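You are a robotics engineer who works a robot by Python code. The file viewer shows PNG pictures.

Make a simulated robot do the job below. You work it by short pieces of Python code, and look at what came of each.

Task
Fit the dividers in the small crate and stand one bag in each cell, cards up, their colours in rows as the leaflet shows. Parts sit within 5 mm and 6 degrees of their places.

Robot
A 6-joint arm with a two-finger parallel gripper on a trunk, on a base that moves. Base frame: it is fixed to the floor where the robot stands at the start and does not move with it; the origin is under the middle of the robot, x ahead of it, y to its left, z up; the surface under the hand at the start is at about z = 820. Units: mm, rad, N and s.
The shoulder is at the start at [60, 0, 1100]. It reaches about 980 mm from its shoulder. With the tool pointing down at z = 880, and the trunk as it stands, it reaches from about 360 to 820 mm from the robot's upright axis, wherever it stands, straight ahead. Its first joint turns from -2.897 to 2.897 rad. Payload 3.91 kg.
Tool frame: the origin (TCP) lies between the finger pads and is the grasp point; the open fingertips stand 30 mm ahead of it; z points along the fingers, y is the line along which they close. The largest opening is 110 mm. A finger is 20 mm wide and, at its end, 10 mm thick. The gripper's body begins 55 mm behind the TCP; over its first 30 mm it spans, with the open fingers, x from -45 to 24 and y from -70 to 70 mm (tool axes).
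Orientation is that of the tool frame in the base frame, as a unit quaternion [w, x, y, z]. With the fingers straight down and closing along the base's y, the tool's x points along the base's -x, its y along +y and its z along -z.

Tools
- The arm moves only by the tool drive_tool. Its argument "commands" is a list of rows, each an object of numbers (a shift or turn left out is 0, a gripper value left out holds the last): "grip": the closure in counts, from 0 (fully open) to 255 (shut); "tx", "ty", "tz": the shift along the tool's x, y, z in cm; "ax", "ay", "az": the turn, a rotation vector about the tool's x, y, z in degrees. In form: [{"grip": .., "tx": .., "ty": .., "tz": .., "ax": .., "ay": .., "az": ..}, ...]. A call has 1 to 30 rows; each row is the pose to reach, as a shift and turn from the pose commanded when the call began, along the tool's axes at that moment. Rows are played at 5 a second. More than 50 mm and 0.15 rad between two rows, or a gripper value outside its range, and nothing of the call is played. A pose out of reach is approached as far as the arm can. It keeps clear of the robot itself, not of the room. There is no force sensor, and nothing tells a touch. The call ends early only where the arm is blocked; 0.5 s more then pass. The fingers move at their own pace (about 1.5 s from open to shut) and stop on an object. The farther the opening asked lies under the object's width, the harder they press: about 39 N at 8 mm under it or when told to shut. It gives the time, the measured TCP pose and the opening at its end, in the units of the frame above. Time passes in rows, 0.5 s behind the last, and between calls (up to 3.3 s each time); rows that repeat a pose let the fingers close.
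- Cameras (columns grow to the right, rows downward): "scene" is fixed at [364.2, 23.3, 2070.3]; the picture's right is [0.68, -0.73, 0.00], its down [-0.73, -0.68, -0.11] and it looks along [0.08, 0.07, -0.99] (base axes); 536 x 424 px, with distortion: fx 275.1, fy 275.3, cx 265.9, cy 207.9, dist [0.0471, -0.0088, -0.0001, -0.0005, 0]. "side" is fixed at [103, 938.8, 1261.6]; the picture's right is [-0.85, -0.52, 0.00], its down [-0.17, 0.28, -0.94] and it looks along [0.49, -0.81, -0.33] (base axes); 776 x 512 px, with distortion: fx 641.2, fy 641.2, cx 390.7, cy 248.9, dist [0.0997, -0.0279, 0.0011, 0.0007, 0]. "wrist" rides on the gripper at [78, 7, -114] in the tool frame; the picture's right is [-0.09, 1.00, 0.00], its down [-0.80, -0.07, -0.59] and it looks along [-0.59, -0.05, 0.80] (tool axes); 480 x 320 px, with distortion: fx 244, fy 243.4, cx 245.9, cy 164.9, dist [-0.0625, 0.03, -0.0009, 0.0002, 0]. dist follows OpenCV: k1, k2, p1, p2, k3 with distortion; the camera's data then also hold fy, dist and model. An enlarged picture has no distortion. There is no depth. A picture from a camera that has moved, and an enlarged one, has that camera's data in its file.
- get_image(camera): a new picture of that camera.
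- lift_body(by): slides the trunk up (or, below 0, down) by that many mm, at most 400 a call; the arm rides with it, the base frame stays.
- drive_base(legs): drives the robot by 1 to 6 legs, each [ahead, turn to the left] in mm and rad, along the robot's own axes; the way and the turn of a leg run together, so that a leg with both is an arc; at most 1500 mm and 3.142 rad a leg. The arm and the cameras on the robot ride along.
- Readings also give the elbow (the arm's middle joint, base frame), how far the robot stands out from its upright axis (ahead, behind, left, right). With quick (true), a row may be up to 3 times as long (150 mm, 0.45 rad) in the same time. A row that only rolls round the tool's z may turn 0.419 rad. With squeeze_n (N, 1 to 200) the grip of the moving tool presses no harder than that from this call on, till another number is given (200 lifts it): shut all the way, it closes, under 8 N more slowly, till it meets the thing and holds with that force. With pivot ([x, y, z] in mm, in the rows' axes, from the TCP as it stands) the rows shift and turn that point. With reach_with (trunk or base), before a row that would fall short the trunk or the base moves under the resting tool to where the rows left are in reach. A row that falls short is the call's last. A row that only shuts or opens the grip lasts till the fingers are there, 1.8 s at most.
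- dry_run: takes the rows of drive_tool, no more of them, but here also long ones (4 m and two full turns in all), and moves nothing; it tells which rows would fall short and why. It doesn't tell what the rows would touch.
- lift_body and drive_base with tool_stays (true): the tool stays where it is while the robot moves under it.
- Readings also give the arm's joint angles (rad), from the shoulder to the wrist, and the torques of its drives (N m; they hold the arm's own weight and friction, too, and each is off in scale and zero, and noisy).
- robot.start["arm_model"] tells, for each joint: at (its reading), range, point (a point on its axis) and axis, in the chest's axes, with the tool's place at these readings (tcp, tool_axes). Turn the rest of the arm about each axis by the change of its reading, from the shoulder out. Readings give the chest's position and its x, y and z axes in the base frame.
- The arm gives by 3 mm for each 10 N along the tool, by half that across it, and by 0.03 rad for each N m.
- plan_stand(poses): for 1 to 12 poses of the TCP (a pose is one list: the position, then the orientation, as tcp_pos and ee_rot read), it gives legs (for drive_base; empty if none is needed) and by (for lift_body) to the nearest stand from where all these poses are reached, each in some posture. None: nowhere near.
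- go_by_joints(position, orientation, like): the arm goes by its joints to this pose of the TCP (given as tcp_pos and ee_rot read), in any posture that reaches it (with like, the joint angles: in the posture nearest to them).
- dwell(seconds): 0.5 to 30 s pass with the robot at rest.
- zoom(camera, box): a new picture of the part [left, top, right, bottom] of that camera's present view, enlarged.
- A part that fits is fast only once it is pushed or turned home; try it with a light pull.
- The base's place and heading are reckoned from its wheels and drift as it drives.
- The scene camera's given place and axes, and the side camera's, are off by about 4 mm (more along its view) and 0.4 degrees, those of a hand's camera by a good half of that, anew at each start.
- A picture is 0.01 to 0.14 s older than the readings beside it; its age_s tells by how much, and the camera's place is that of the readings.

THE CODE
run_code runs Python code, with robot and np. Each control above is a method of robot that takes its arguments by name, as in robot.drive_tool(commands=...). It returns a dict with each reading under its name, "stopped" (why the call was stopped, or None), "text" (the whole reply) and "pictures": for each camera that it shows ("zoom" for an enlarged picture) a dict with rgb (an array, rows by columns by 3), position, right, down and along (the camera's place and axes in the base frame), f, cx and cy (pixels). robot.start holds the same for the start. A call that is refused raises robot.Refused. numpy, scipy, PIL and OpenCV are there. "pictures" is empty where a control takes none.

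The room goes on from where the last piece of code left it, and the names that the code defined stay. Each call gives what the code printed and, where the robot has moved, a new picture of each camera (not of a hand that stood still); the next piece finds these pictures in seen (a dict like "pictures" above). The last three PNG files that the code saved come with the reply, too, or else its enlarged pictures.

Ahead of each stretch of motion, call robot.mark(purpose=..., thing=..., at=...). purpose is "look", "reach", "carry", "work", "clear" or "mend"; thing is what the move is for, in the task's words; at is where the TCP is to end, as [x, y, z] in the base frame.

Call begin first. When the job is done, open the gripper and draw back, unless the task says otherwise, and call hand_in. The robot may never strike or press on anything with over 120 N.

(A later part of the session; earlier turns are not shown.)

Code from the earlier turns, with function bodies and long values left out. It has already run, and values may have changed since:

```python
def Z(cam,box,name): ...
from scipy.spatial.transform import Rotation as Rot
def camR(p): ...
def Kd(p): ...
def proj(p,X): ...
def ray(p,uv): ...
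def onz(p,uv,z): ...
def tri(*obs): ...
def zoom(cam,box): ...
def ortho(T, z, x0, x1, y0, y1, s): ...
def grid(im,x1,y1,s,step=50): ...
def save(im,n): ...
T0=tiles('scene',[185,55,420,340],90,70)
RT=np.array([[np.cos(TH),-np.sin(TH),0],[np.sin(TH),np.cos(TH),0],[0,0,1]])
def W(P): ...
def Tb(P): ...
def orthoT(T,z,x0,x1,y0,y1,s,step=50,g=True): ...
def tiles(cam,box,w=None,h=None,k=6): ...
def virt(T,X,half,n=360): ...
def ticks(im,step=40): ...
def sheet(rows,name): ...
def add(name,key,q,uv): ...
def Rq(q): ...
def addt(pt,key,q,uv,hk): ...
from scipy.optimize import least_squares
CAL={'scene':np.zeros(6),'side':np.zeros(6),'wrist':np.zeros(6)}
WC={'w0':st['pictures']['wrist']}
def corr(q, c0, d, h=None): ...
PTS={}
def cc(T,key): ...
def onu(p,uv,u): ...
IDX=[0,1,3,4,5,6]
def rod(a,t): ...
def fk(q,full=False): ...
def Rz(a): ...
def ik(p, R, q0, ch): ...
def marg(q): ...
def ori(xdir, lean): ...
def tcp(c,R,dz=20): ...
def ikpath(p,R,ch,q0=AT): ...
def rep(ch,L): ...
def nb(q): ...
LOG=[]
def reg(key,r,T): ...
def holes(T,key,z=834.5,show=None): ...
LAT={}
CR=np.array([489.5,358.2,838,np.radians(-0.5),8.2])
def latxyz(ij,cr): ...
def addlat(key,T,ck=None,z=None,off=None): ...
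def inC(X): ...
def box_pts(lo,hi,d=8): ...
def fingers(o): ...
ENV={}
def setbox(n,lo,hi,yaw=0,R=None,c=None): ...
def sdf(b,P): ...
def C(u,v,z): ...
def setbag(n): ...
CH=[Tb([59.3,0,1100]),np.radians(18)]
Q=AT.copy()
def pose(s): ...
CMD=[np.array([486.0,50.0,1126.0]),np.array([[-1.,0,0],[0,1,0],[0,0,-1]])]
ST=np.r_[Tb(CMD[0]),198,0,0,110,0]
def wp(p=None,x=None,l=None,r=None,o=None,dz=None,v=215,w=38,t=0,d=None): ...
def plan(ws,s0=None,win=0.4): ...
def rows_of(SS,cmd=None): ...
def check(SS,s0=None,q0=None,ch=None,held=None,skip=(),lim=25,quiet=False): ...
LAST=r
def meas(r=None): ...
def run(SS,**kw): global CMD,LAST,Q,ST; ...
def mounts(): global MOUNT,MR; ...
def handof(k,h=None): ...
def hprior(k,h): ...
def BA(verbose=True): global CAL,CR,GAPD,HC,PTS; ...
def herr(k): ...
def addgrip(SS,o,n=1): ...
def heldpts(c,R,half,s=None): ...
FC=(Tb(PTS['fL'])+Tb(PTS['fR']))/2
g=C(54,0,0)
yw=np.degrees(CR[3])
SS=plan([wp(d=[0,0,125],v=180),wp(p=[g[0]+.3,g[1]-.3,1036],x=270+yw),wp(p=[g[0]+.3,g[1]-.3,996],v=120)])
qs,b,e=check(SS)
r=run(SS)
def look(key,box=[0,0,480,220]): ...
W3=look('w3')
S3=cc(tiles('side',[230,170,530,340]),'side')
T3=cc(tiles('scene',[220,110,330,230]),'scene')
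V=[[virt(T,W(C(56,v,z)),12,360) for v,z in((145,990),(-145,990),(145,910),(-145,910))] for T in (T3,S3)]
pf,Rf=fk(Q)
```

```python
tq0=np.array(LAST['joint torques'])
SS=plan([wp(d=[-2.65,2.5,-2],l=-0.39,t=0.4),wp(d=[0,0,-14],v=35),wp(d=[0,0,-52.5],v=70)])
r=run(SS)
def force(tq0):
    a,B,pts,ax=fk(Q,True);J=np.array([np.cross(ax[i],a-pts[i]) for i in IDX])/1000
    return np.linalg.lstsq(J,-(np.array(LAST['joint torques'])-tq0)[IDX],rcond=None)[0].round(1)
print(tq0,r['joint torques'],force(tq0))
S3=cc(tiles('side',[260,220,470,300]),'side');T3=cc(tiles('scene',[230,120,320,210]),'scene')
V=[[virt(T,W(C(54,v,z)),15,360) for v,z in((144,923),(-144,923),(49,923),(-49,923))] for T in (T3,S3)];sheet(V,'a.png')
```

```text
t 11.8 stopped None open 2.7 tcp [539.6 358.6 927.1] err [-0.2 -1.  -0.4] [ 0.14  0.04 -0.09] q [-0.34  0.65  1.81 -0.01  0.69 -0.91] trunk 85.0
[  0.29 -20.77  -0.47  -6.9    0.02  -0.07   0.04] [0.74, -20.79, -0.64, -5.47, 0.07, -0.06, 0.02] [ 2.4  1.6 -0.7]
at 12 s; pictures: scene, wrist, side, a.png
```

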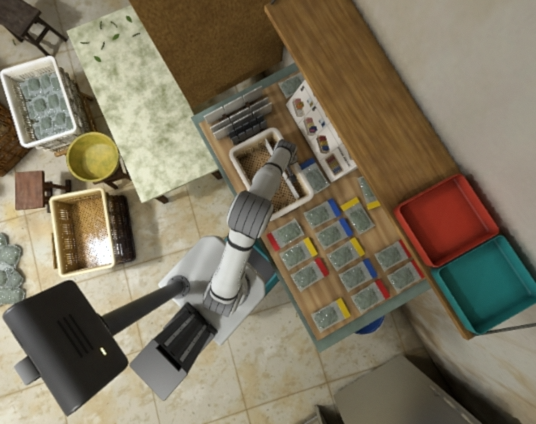

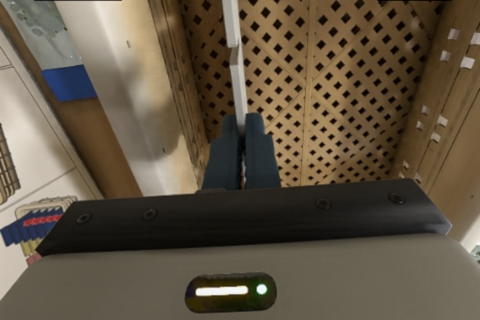

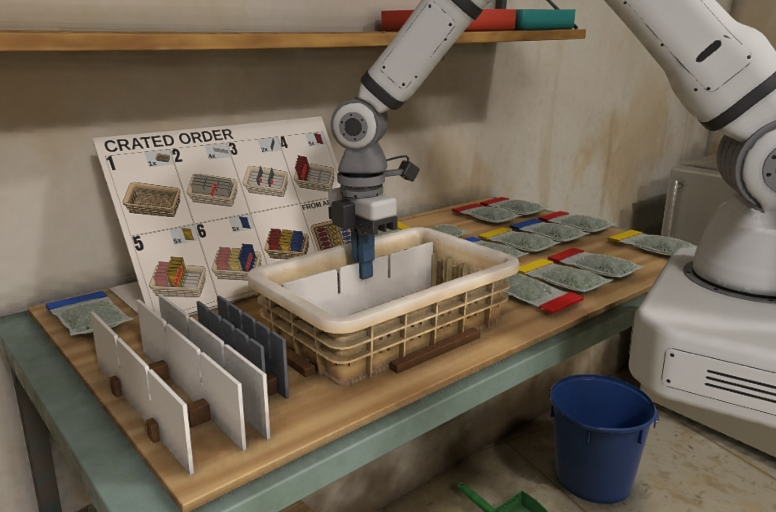

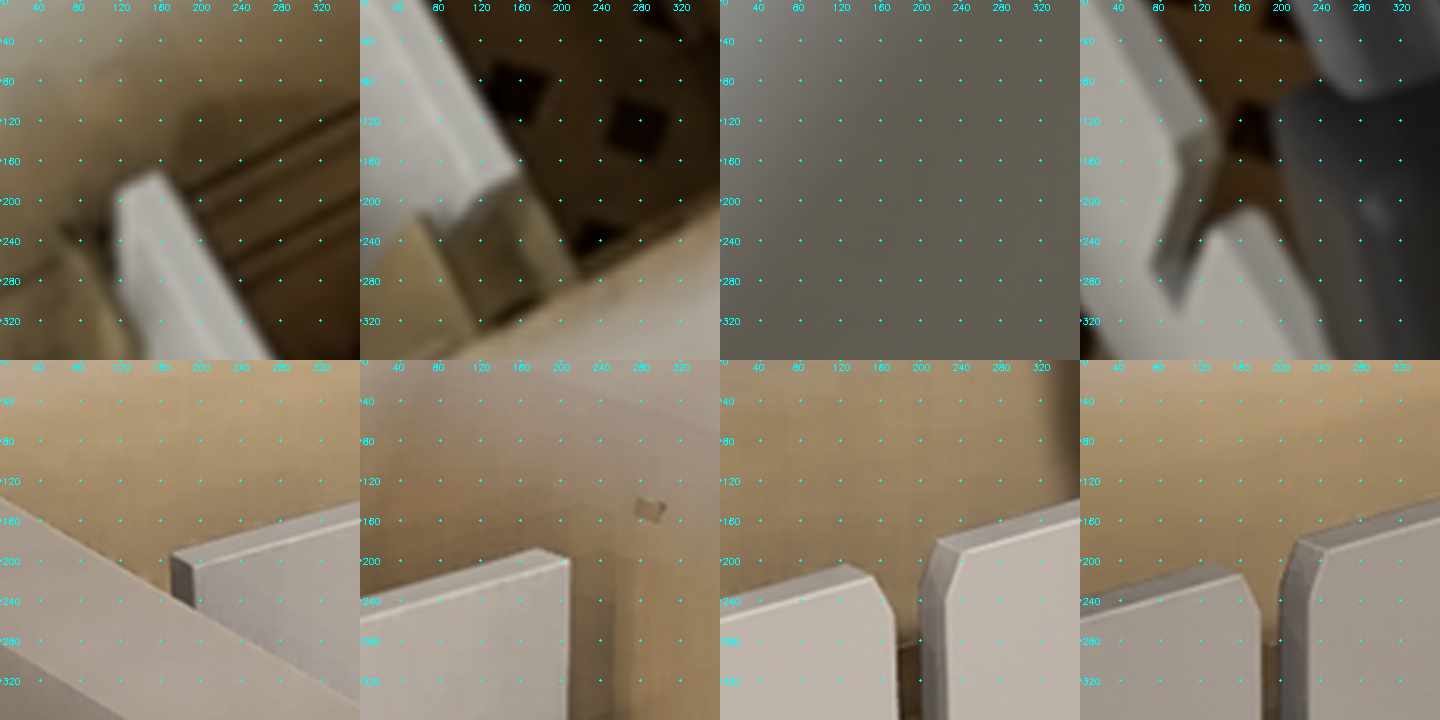

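```python
def fitcrate(T,ck='scene',cr=None):
    cr=CR.copy() if cr is None else cr.copy()
    h,raw=holes(T,ck,cr[2]);h=h[h[:,2]>0.75*np.median(h[:,2])]
    def match(cr,du=0,dv=0):
        l=(np.c_[h[:,:2]-cr[:2],np.zeros(len(h))]@Rz(cr[3]))[:,:2]/cr[4]+[du,dv]
        a=np.round((l[:,0]+l[:,1]-1)/2)*2+1;b=np.round((l[:,0]-l[:,1]-1)/2)*2+1;ij=np.c_[(a+b)/2,(a-b)/2];return ij,np.linalg.norm(l-ij,axis=1)
    _,du,dv=min((np.minimum(match(cr,du,dv)[1],.2).mean()+.01*np.hypot(du,dv),du,dv) for du in np.arange(-.7,.71,.05) for dv in np.arange(-.7,.71,.05))
    ij,e=match(cr,du,dv)
    for it in range(3):
        m=e<(0.2 if it==0 else 0.08)
        f=lambda x:(Tb(latxyz(ij[m],np.r_[x[0],x[1],cr[2],x[2],cr[4]]))[:,:2]-h[m,:2]).ravel()
        s=least_squares(f,[cr[0],cr[1],cr[3]]);cr[[0,1,3]]=s.x;ij,e=match(cr)
    print('crate',cr[:2].round(2),'yaw',round(np.degrees(cr[3]),2),'n',m.sum(),'rms',np.sqrt((s.fun**2).mean()).round(2));return cr
T4=tiles('scene',[230,120,320,210]);cr=fitcrate(T4);print(CR)
for n,i,a_,b_ in(('topL',0,(134,179),(182,199)),('topR',1,(140,182),(194,194))):
    X,e=tri((V[0][i],a_),(V[1][i],b_));print(n,((Tb(X)-cr[:3]*[1,1,0])@Rz(cr[3])).round(2),e)
def jerr(s=None,q=None):
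    q=Q if q is None else q;p,R=pose(ST if s is None else s);qi,e=ik(p,R,q,CH);return ((q-qi)[IDX]*1000).round(1)
print('now',jerr())
s3=ST.copy();s3[:3]-=[-2.65,2.5,-68.5];s3[4]=0;print('w3',jerr(s3,np.array(LOG[-1][1]['joint angles'])))
print('w2',jerr(np.r_[331.9,379.7,975,269.2,0,0,26,0],np.array(LOG[-2][1]['joint angles'])))
print(LAST['text'])
save(orthoT(cc(T4,'scene'),923,360,620,170,550,3,20),'a.png')
```

```text
crate [485.83 357.69] yaw -0.65 n 112 rms 0.13
[488.19 357.5  841.7   -0.01   8.14]
topL [ 52.9  145.74 922.8 ] [0.1, 0.1]
topR [  53.44 -142.76  922.82] [0.1, 0.1]
now [-1.  -2.3  1.9  1.4 -0.3 -1.5]
w3 [ 6.2  1.9 -1.4  3.   0.1 -7.2]
w2 [-1.6  0.2  0.4 -7.1  3.9  5.4]
time: 11.8
tcp_pos: [624.0, 174.3, 927.1]
ee_rot: [-0.002, -0.583, 0.812, -0.001]
opening: 2.7
joint angles: [-0.337, 0.649, 0.0, 1.808, -0.007, 0.688, -0.906]
joint torques: [0.74, -20.79, -0.64, -5.47, 0.07, -0.06, 0.02]
elbow: [378.5, 90.3, 1397.2]
joints allow a turn about the tool's z of: [3.84, -2.094]
trunk travel left (down, up): [-525.0, 85.0]
robot x, y, heading: [58.5, -0.3, -0.001]
stands out: [626.0, 260.0, 263.0, 263.0]
chest position: [59.4, -0.7, 1099.7]
chest axes: [[1.0, -0.0003, -0.0001], [0.0003, 1.0, 0.0], [0.0001, 0.0, 1.0]]
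at 12 s; pictures: a.png
```

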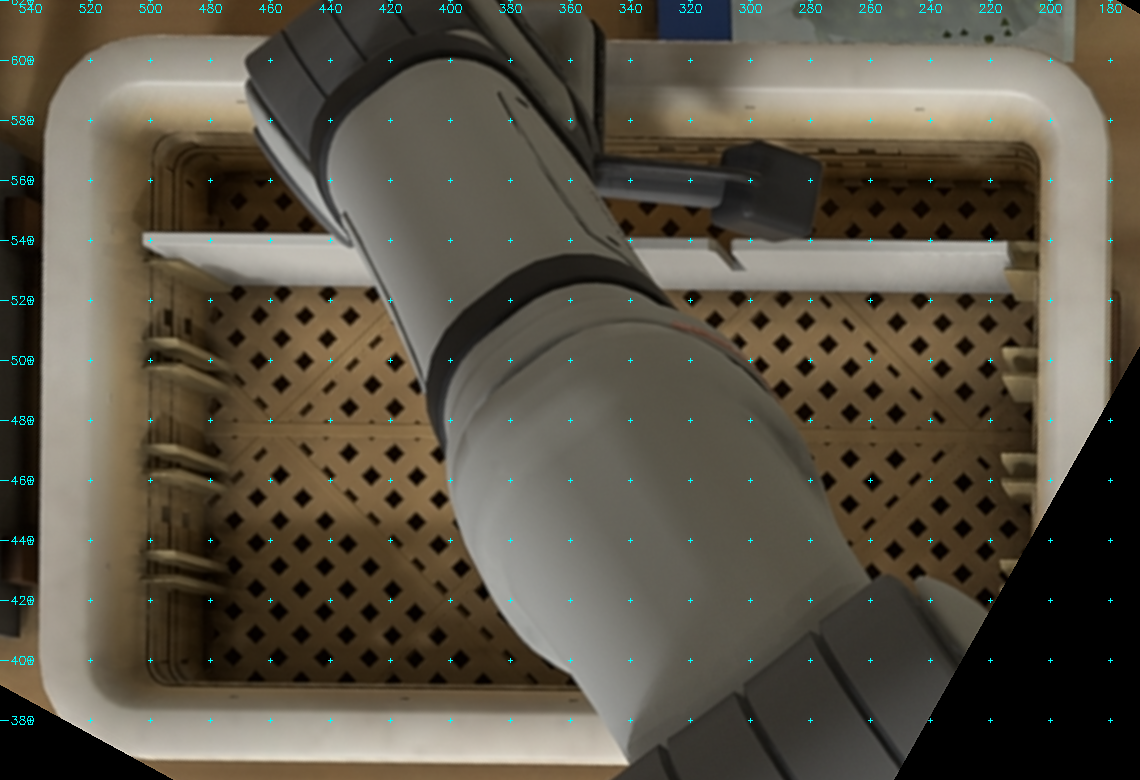

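```python
CR=cr
tq0=np.array(LAST['joint torques'])
robot.mark(purpose='work',thing='long divider',at=W(ST[:3]+[0,0,-4]).tolist())
r=run(plan([wp(d=[0.3,-0.8,-4.5],t=0.3)],win=0.2));print(r['joint torques'],force(tq0),jerr())
def plate_top(u,z=923,h=15):
    S_=cc(tiles('side',[260,220,500,320]),'side');T_=cc(tiles('scene',[230,120,320,210]),'scene')
    return [[virt(T,W(C(u,v,z)),h,360) for v in(144,-144,49,-49)] for T in (T_,S_)]
V=plate_top(54);sheet(V,'a.png')
```

```text
t 12.5 stopped None open 2.7 tcp [540.2 358.5 926.9] err [ 0.1 -0.3  3.9] [0.11 0.2  0.  ] q [-0.34  0.65  1.8  -0.    0.69 -0.91] trunk 85.0
[1.34, -15.02, -0.62, -4.2, -0.22, -0.38, 0.02] [-3.6  0.  11.7] [-0.6 -4.9 -6.9  5.5 14.  -3.1]
at 13 s; pictures: scene, wrist, side, a.png
```

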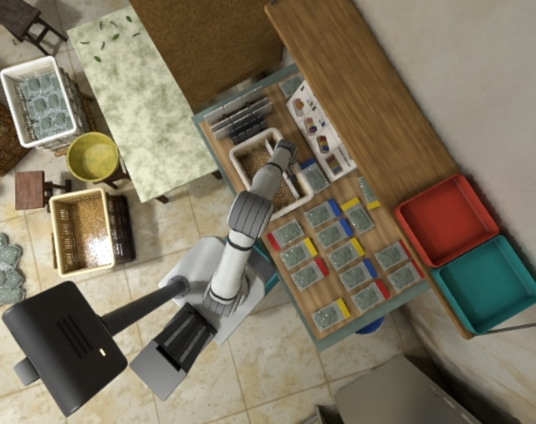

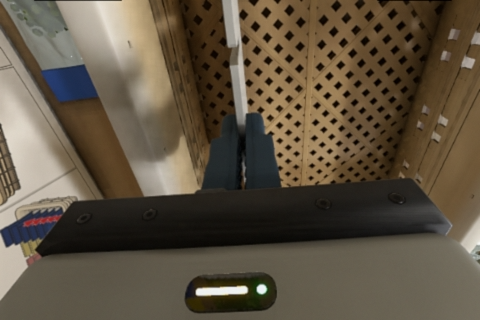

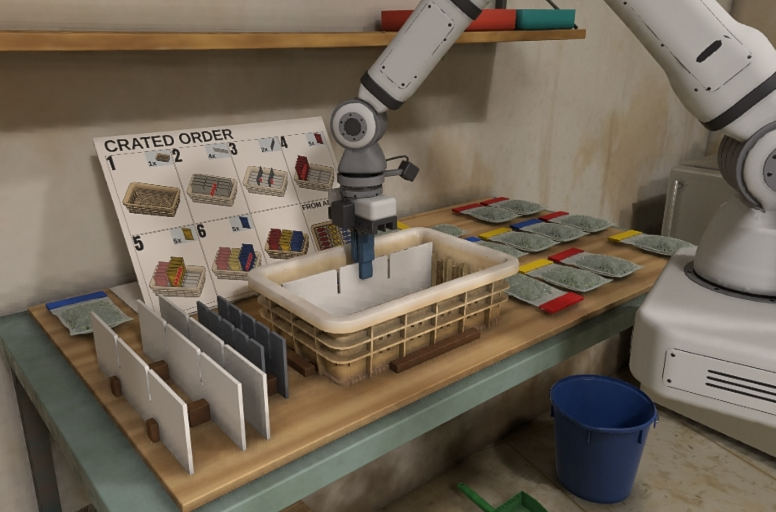

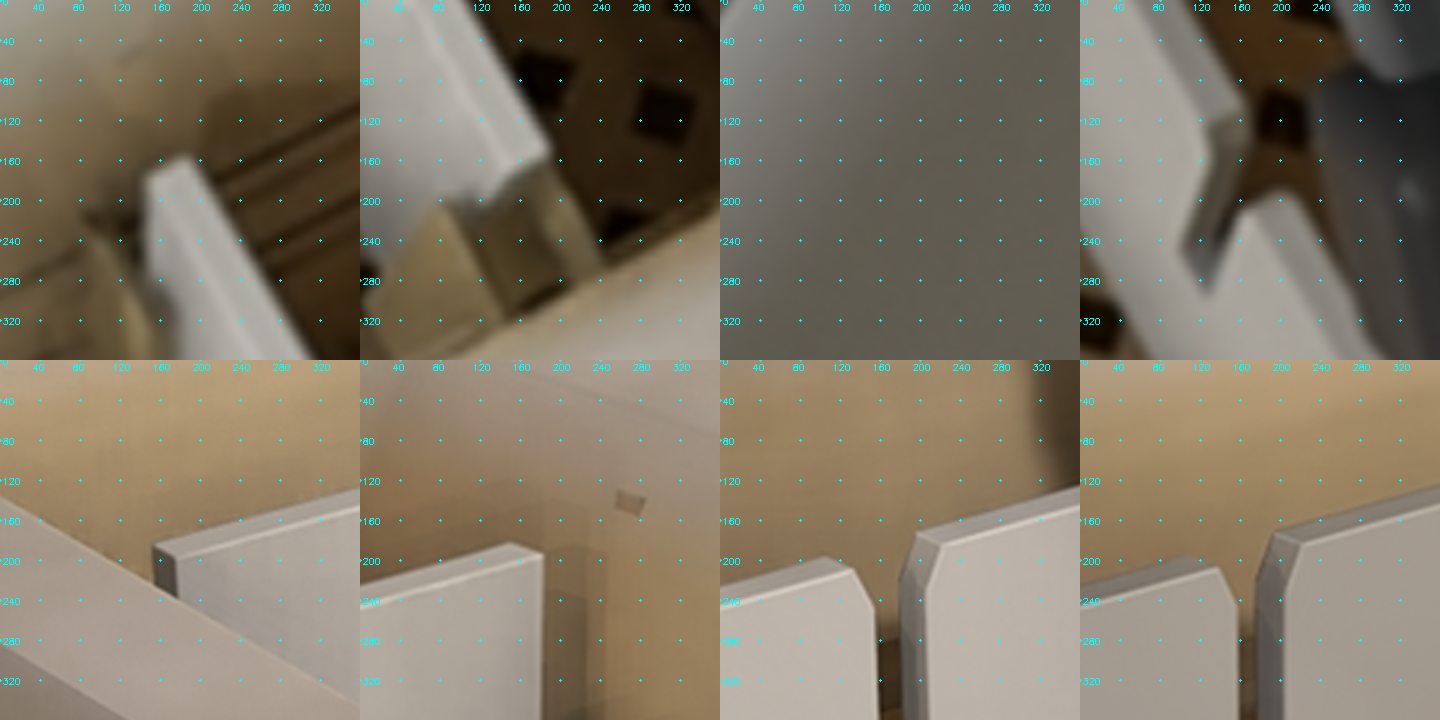

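```python
def setcrate():
    for n,c,h in[('rimN',C(-107,0,882),(13,178,51)),('rimF',C(107,0,882),(13,178,51)),('rimL',C(0,165,882),(120,13,51)),('rimR',C(0,-165,882),(120,13,51))]: ENV[n]=(c,np.array(h,float),Rz(CR[3]))
def setlong(i): ENV['D%d'%i]=(C(-54+36*i,0,883),np.array([2,144,40.]),Rz(CR[3]))
setcrate();setlong(3);HELD=None;HO=None
RK=dict(L0=(501.4,723.1),L1=(501.2,665.0),L2=(500.8,636.1),C0=(499.9,607.1),C1=(499.7,578.1))
for n,(u,v) in RK.items():
    h=144 if n[0]=='L' else 86.6;setbox(n,(u-h,v-2,831.7),(u+h,v+2,911.7),-0.48)
save(orthoT(cc(T0,'scene'),911.6,340,660,560,740,4,10),'a.png')
def go(SS,skip=(),minc=2,ign=(),**kw):
    qs,b,e=check(SS,skip=skip)
    bad=[k for k,v in b.items() if v[0]<minc and k not in ign and k[1] not in ign]
    assert e<0.5 and not bad and min(marg(x) for x in qs)>0.03,bad
    return run(SS,**kw)
u,v=RK['L2']
SS=plan([wp(o=18,d=[0,0,3],t=0.4),wp(d=[0,0,55],v=160),wp(p=[u,v,995],x=179.5,l=0,o=19),wp(p=[u,v,916.5],v=110)])
check(SS)
```

```text
rows 22 ik err 0.0 joint margin 0.76 max dq/row 0.16 min|q6| 0.68 min q4 0.96 end q [-0.68  1.07  0.99  0.    1.09  1.01]
  near: fing-D3 -2@0, fing-L1 3@21, fing-C0 3@21, fing-L2 7@19, fing-rimF 17@2, fing-rimL 25@10
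at 13 s; pictures: a.png
```

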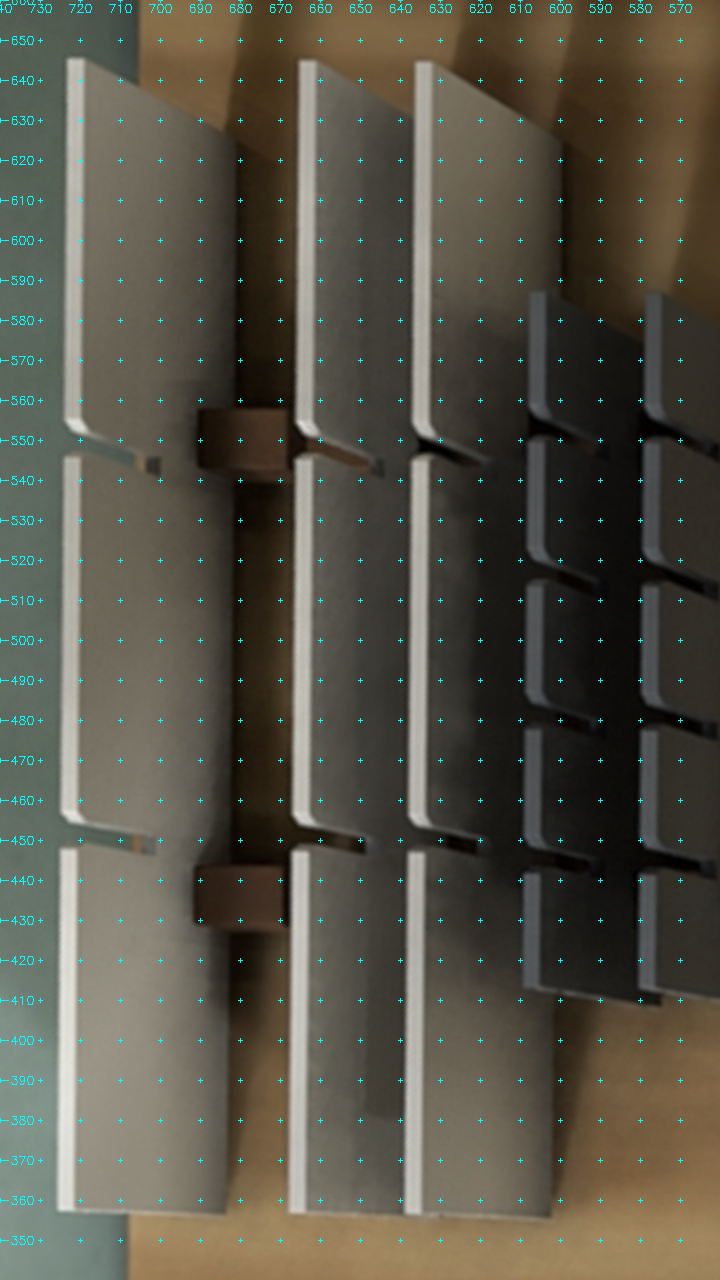

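```python
RK=dict(L0=(501.3,722.5),L1=(501.0,664.6),L2=(500.6,635.7),C0=(499.9,606.8),C1=(499.7,577.9))
for n,(u,v) in RK.items():
    h=144 if n[0]=='L' else 86.6;setbox(n,(u-h,v-2,831.7),(u+h,v+2,911.7),-0.45)
u,v=RK['L1']
SS=plan([wp(o=18,d=[0,0,3],t=0.4),wp(d=[0,0,55],v=160),wp(p=[u,v,992],x=179.55,l=0),wp(p=[u,v,919],v=110)])
robot.mark(purpose='reach',thing='long divider',at=W([u,v,919]).tolist())
r=go(SS,ign=[('fing','D3')]);print(jerr())
S_=cc(tiles('side',[100,270,260,400]),'side');T_=cc(tiles('scene',[230,120,320,210]),'scene')
Ww=tiles('wrist',[180,0,300,200])
pm,Rm=meas()
sheet([[virt(S_,W(pm+[0,0,-15]),40,500),virt(Ww,W(pm+[0,0,-15]),35,500)]],'a.png')
save(orthoT(T_,923,360,620,170,550,3,20),'b.png');cr=fitcrate(tiles('scene',[230,120,320,210]))
```

```text
rows 21 ik err 0.0 joint margin 0.73 max dq/row 0.17 min|q6| 0.68 min q4 0.78 end q [-0.7   1.15  0.8   0.    1.18  1.03]
  near: fing-D3 -2@0, fing-L2 5@20, fing-L1 7@18, fing-rimF 17@2, fing-rimL 23@9
t 17.3 stopped None open 18.2 tcp [501.9 664.6 918.2] err [ 0.9  0.  -0.8] [ 0.02 -0.11  0.03] q [-0.7   1.15  0.8   0.    1.19  1.03] trunk 85.0
[-1.5  1.9 -3.6 -0.1  2.2  0.5]
crate [485.89 357.7 ] yaw -0.66 n 247 rms 0.07
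at 17 s; pictures: scene, wrist, side, a.png, b.png
```

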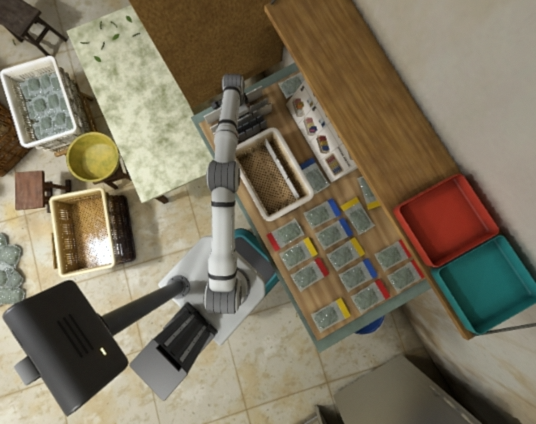

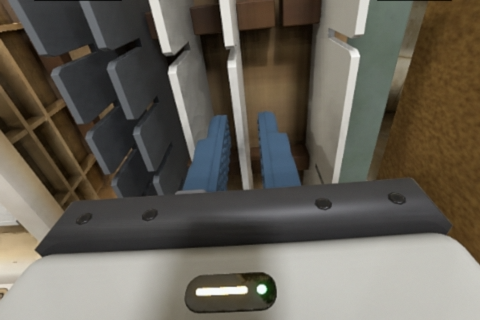

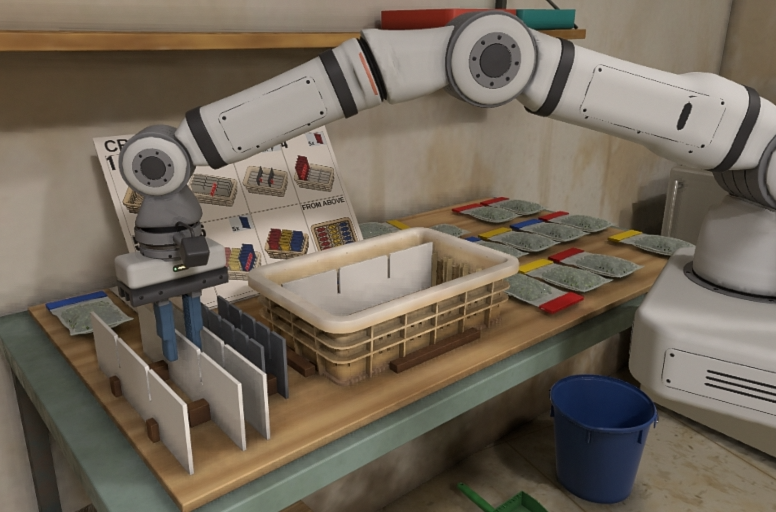

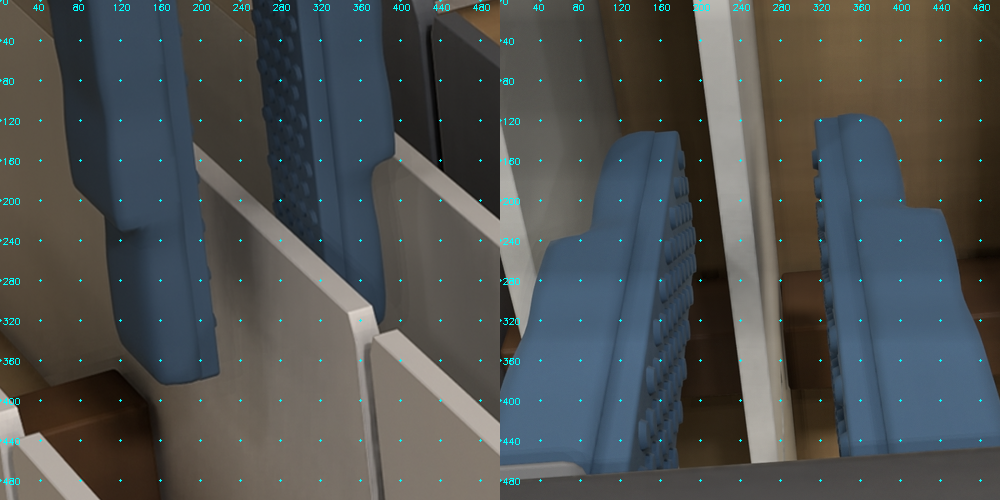

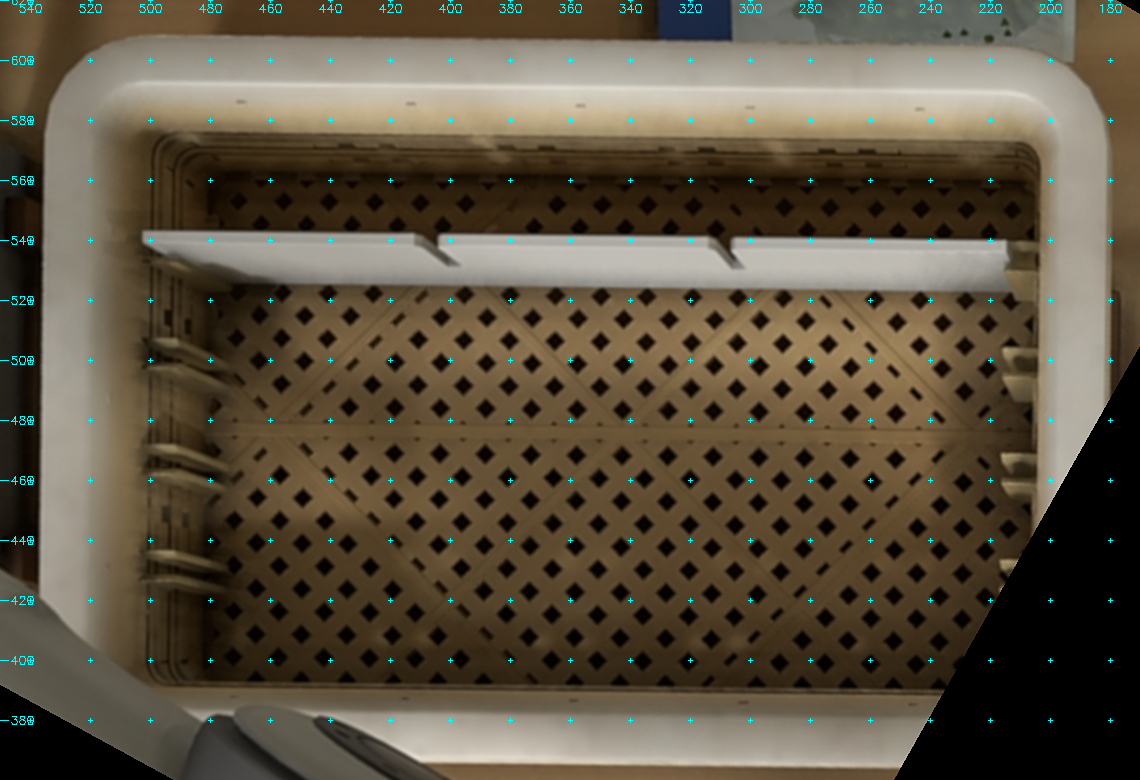

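```python
CR=cr;setcrate();setlong(3)
def closeto(o=0,**kw):
    s=ST.copy();s[6]=o;return run(np.array([s]),**kw)
def take_long(n):
    global HELD,HO
    r=closeto(0);assert 0.3<r['opening']<5
    u,v=RK[n];HELD=heldpts([u,v,871.7],Rz(np.radians(-.45)),(144,2,40));HO=4;del ENV[n]
take_long('L1')
g=C(18,0,0);yw=np.degrees(CR[3])
SS=plan([wp(d=[0,0,118],v=170),wp(p=[g[0]+3,g[1]-4,1042],x=270+yw),wp(p=[g[0],g[1],1018],v=90),wp(p=[g[0],g[1],998],v=90)])
robot.mark(purpose='carry',thing='long divider',at=W([g[0],g[1],930]).tolist())
r=go(SS,ign=[('held','board'),('held','rackN'),('held','rackF')],minc=1.5);print(jerr())
def hover_view(u,z=990):
    S_=cc(tiles('side',[260,180,500,320]),'side');T_=cc(tiles('scene',[230,110,325,215]),'scene')
    V=[[virt(T,W(C(u,v,zz)),12,360) for v,zz in((144,z),(-144,z),(144,z-80),(-144,z-80))] for T in (T_,S_)];sheet(V,'a.png');return V
V=hover_view(18)
W4=look('w4');addlat('w4',W4)
def handvis(key,T):
    # hand pose from the lattice, with the crate at CR; the lattice is not kept for the joint fit
    ij,raw=LAT.pop(key);X=latxyz(ij,CR);c0=WC[key];Rc=camR(c0).T;d=CAL['wrist']
    def f(h):
        Rd=Rot.from_rotvec(h[3:]).as_matrix()@Rot.from_rotvec(Rc@d[3:]).as_matrix();pos=c0['position']+Rc@d[:3]+h[:3]
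        return np.r_[np.cross(raw@Rd.T,X-pos).ravel()/0.3*min(1,np.sqrt(15/len(ij))),hprior(key,h)]
    HC[key]=least_squares(f,np.zeros(6),x_scale=[1,1,1,.002,.002,.002]).x
    print('hand - commanded',herr(key),'in crate',inC(handof(key)[0]).round(2))
handvis('w4',W4)
```

```text
t 18.0 stopped None open 2.7 tcp [500.9 665.4 918.6] err [-0.1  0.8 -0.4] [-0.11 -0.02  0.03] q [-0.7   1.15  0.8  -0.    1.19  1.03] trunk 85.0
rows 20 ik err 0.0 joint margin 0.65 max dq/row 0.17 min|q6| 0.78 min q4 0.73 end q [-0.37  0.48  1.88  0.    0.78 -0.87]
  near: held-rackF -9@0, held-rackN -8@0, held-board 4@0, held-rimR 7@17, held-rimL 8@18, fing-L2 13@0, held-table 14@0, held-rimN 18@7, held-L2 24@3
t 22.5 stopped None open 2.6 tcp [502.3 356.7 999.6] err [-1.6 -0.8  1.6] [0.16 0.02 0.18] q [-0.37  0.48  1.88  0.    0.78 -0.88] trunk 85.0
[ 1.5 -1.9  2.8  1.9  0.6 -6.3]
w4 cam in tool [  76.7    6.2 -114.2] [[-0.0891, 0.996, -0.0009], [-0.802, -0.0722, -0.5929], [-0.5906, -0.0521, 0.8053]]
lattice w4 117 of 142 shift mm 0.8 -0.8
hand - commanded (array([-0.55, -0.36,  0.89]), array([ 0.02, -0.06, -0.01])) in crate [ 17.46  -0.36 998.89]
at 22 s; pictures: scene, wrist, side, a.png
```

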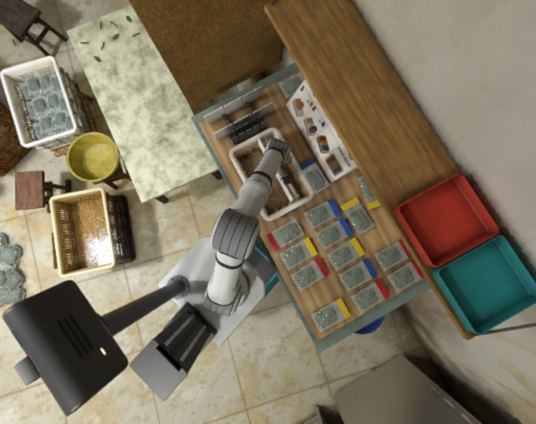

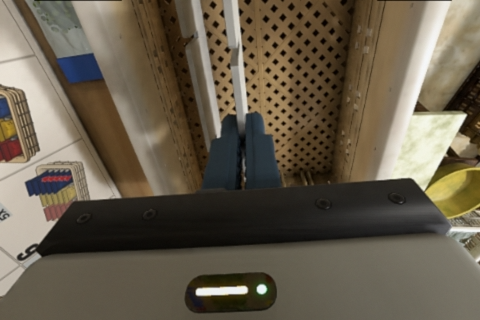

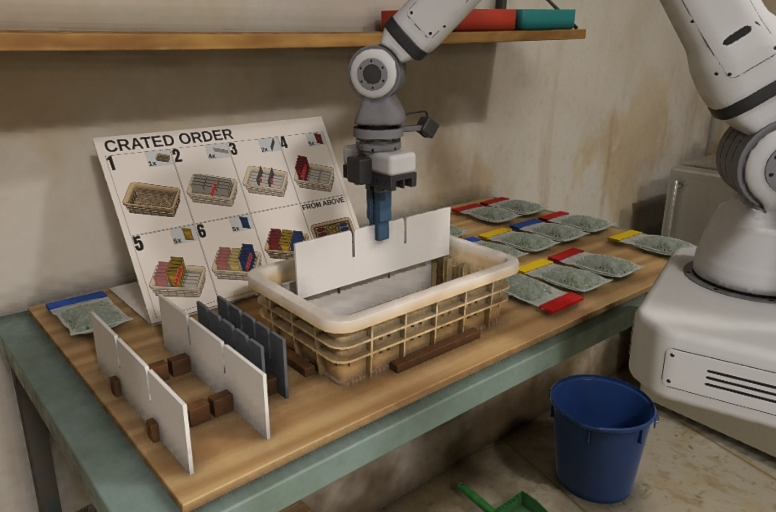

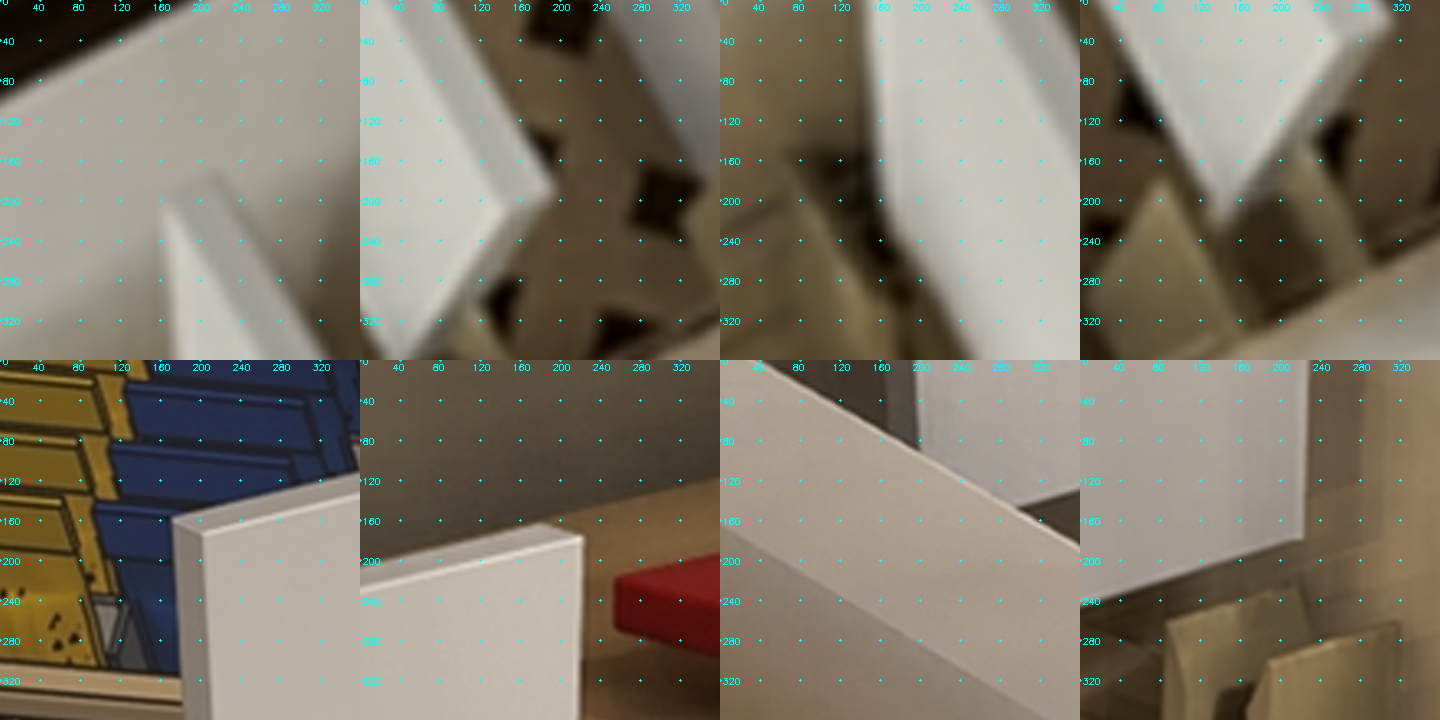

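```python
def corners(V,pk):
    X=[]
    for i,(a_,b_) in enumerate(pk):
        x,e=tri((V[0][i],a_),(V[1][i],b_));X.append(inC(x));print(X[-1].round(2),e)
    return np.array(X)
X=corners(V,[((188,187),(188,166)),((172,198),(201,170))]);c=X.mean(0);print(c)
def insert_long(c,u,vt=0.5,press=2.5):
    tq0=np.array(LAST['joint torques']);d=np.array([u-c[0],vt-c[1]]);d[0]=np.clip(d[0],-.4,.4) if abs(d[0])<1 else d[0];print('corr',d)
    SS=plan([wp(d=[d[0],d[1],-16],v=35),wp(d=[0,0,922.8-c[2]+16+4],v=75),wp(d=[0,0,-4-press],v=25)])
    r=run(SS);print(force(tq0),jerr());return r
r=insert_long(c,18)
```

```text
[ 18.18 143.09 990.68] [0.1, 0.1]
[  16.85 -144.88  990.74] [0.0, 0.0]
[ 17.52  -0.9  990.71]
corr [0.4 1.4]
t 24.5 stopped None open 2.6 tcp [503.1 358.6 930. ] err [-1.2 -0.3  2.4] [0.   0.   0.18] q [-0.38  0.6   1.91  0.    0.64 -0.87] trunk 85.0
[3.1 1.  2.4] [ 0.1 -5.9  2.7 -0.1  4.7 -3. ]
at 25 s; pictures: scene, wrist, side
```

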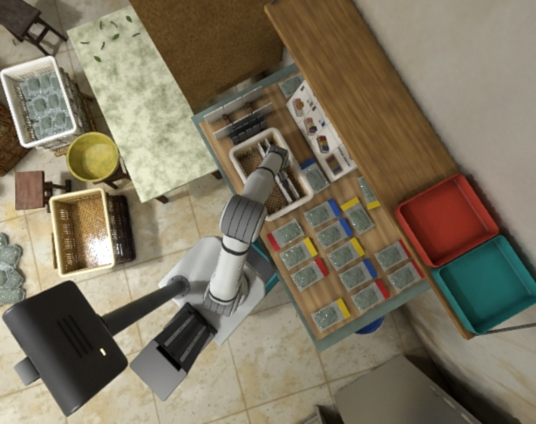

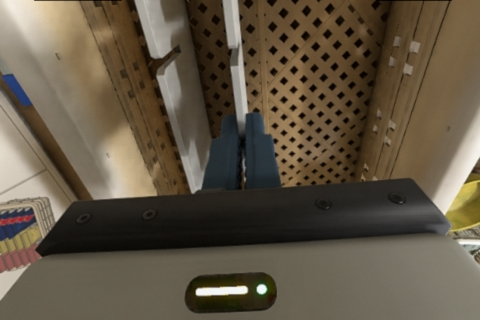

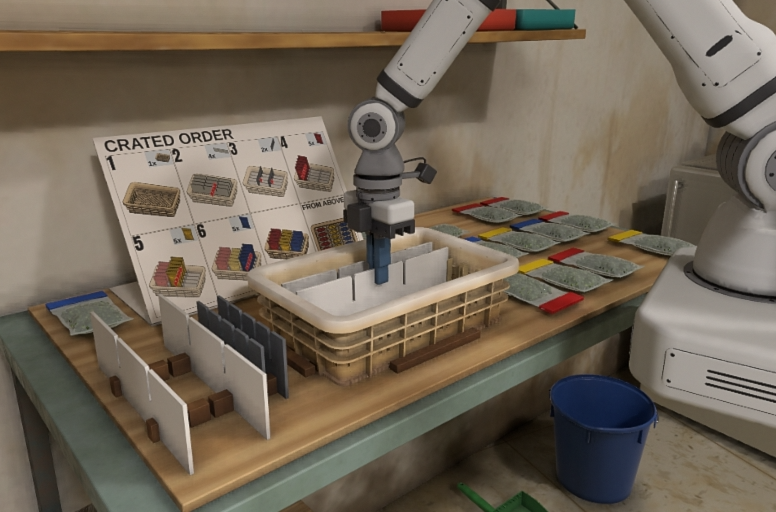

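```python
setlong(2);HELD=None;HO=None
u,v=RK['L2']
SS=plan([wp(o=18,d=[0,0,3],t=0.4),wp(d=[0,0,52],v=160),wp(p=[u,v,990],x=179.55,l=0),wp(p=[u,v,919],v=110)])
robot.mark(purpose='reach',thing='long divider',at=W([u,v,919]).tolist())
r=go(SS,ign=[('fing','D2')]);print(jerr())
T4=tiles('scene',[230,120,320,210]);CR=fitcrate(T4);setcrate()
save(orthoT(cc(T4,'scene'),923,360,620,170,550,3,20),'b.png')
assert np.abs(meas()[0]-ST[:3]).max()<2.5
take_long('L2')
g=C(-18,0,0);yw=np.degrees(CR[3])
SS=plan([wp(d=[0,0,118],v=170),wp(p=[g[0]+3,g[1]-4,1042],x=270+yw),wp(p=[g[0]+.3,g[1]+.7,1018],v=90),wp(p=[g[0]+.3,g[1]+.7,997.5],v=90)])
robot.mark(purpose='carry',thing='long divider',at=W([g[0],g[1],930]).tolist())
r=go(SS,ign=[('held','board'),('held','rackN'),('held','rackF')],minc=1.5);print(jerr())
V=hover_view(-18)
```

```text
rows 21 ik err 0.0 joint margin 0.66 max dq/row 0.16 min|q6| 0.63 min q4 0.97 end q [-0.68  1.06  0.99  0.    1.09  1.  ]
  near: fing-D2 -2@0, fing-C0 5@20, fing-L2 7@18, fing-D3 15@1, fing-rimL 23@10
t 29.3 stopped None open 17.7 tcp [500.3 635.3 919.2] err [-0.3 -0.4  0.2] [-0.24  0.08  0.03] q [-0.68  1.07  0.98 -0.    1.09  1.01] trunk 85.0
[ 0.7  3.8 -6.3 -2.1  5.   2.3]
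crate [486.15 357.68] yaw -0.65 n 189 rms 0.08
t 29.8 stopped None open 2.9 tcp [500.4 635.4 918.8] err [-0.2 -0.3 -0.2] [-0.24  0.08  0.03] q [-0.68  1.07  0.98 -0.    1.09  1.01] trunk 85.0
rows 20 ik err 0.0 joint margin 0.60 max dq/row 0.16 min|q6| 0.75 min q4 0.93 end q [-0.42  0.43  1.97  0.    0.75 -0.82]
  near: held-rackF -9@0, held-rackN -8@0, held-board 4@0, held-rimL 7@19, held-rimR 8@17, fing-C0 13@0, held-table 14@0, held-rimN 18@6, held-C0 24@3
t 34.2 stopped None open 2.8 tcp [468.4 357.7 996.8] err [-0.1 -0.8 -0.7] [-0.23 -0.12 -0.07] q [-0.42  0.43  1.97 -0.01  0.74 -0.82] trunk 85.0
[-1.8  0.6  1.2 -7.1 -1.3  8.3]
at 34 s; pictures: scene, wrist, side, b.png, a.png
```

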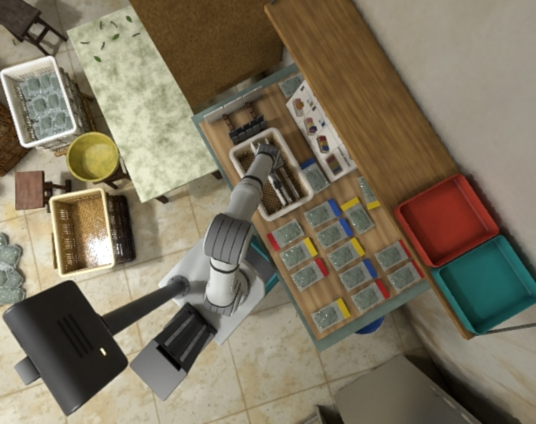

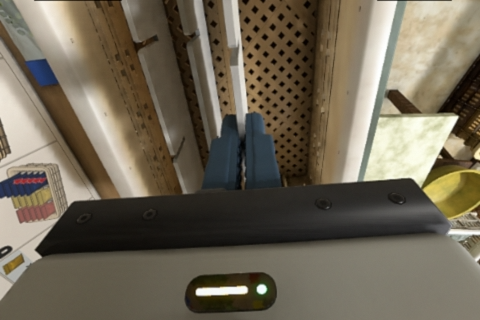

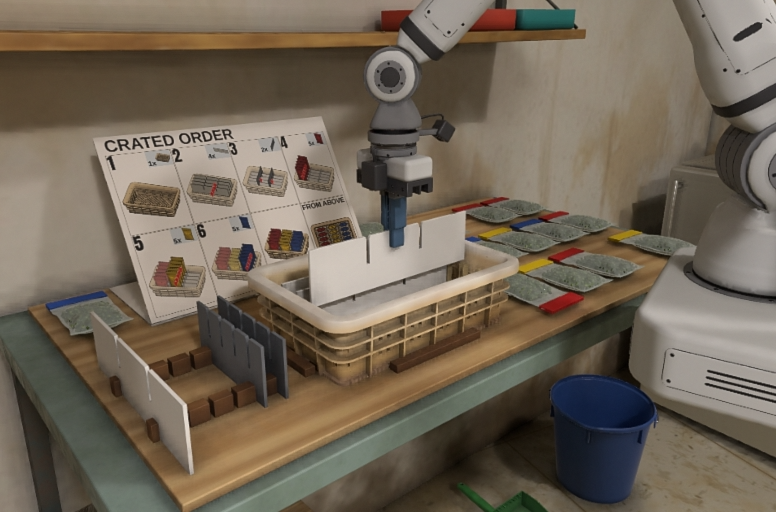

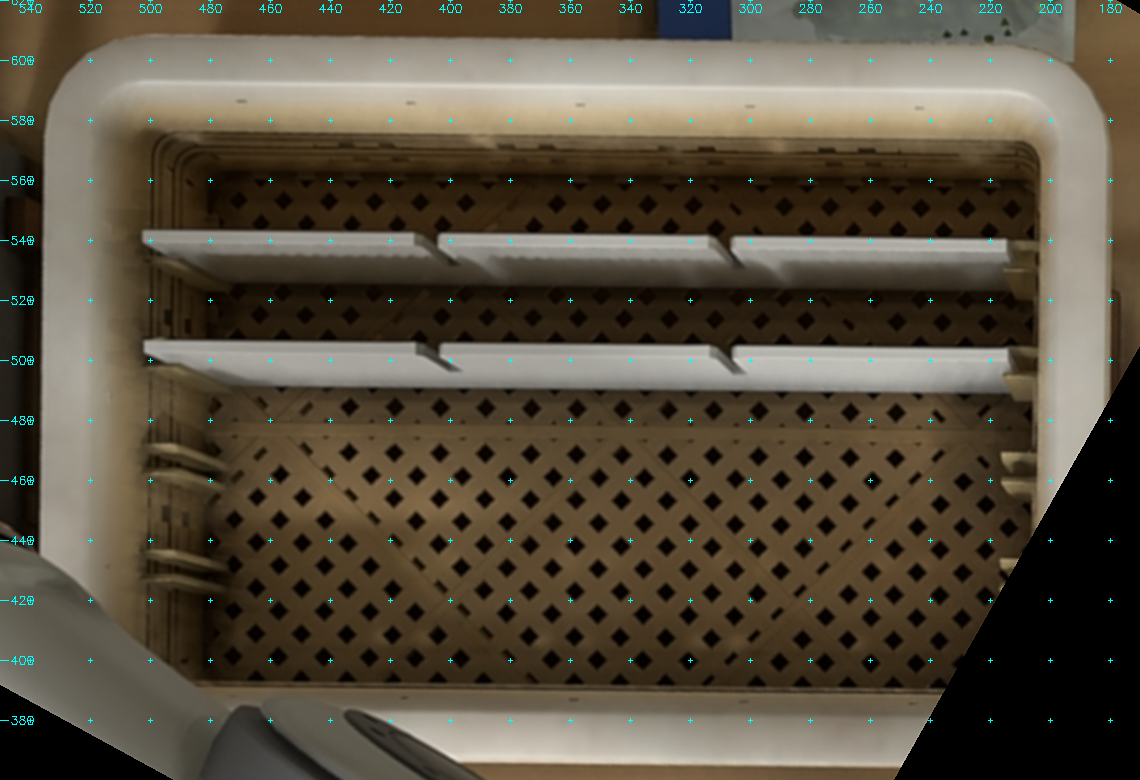

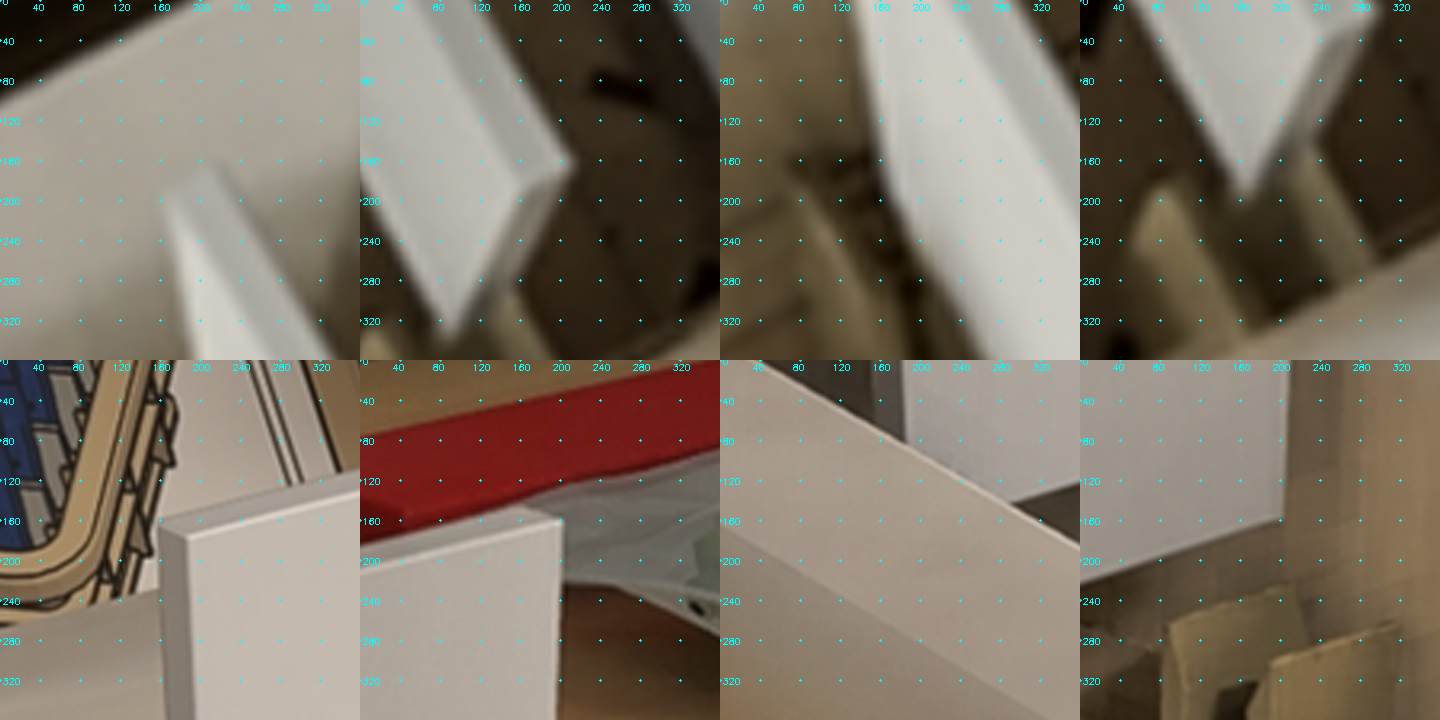

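```python
X=corners(V,[((186,175),(174,168)),((190,174),(180,153))]);c=X.mean(0);print(c)
assert abs(c[0]+18)<1.5 and abs(c[1])<2
r=insert_long(c,-18)
assert abs(meas()[0][2]-929.5)<2
setlong(1);HELD=None;HO=None
u,v=RK['L0']
SS=plan([wp(o=18,d=[0,0,3],t=0.4),wp(d=[0,0,52],v=160),wp(p=[u-12,v,965],x=179.55,l=28,dz=20,o=22),wp(p=[u,v,897],v=110)])
robot.mark(purpose='reach',thing='long divider',at=W(pose(SS[-1])[0]).tolist())
r=go(SS,ign=[('fing','D1')]);print(jerr())
T4=tiles('scene',[230,120,320,210]);CR=fitcrate(T4);setcrate()
save(orthoT(cc(T4,'scene'),923,360,620,170,550,3,20),'b.png')
```

```text
[-17.48 143.94 990.62] [0.1, 0.1]
[ -17.53 -144.25  991.72] [0.1, 0.1]
[-17.5   -0.15 991.17]
corr [-0.4   0.65]
t 36.4 stopped None open 2.8 tcp [466.6 359.6 929. ] err [-1.4  0.4  2.4] [-0.04 -0.25 -0.07] q [-0.43  0.55  2.   -0.    0.59 -0.81] trunk 85.0
[1.1 2.3 1. ] [-2.3 -4.9  0.2 -5.1  2.2  8.7]
rows 22 ik err 0.0 joint margin 0.57 max dq/row 0.23 min|q6| 0.58 min q4 0.77 end q [-0.87  1.21  0.77 -0.53  1.04  1.43]
  near: fing-D1 -2@0, fing-L0 9@19, fing-D2 14@2, fing-rimL 18@9
t 41.3 stopped None open 22.2 tcp [492.3 722.5 913.2] err [ 0.4 -0.1 -1.5] [-0.15 -0.04  0.03] q [-0.87  1.21  0.76 -0.53  1.04  1.43] trunk 85.0
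[ 0.6  3.1 -4.2 -0.5  1.3 -0.8]
crate [485.99 357.66] yaw -0.7 n 144 rms 0.08
at 41 s; pictures: scene, wrist, side, b.png
```

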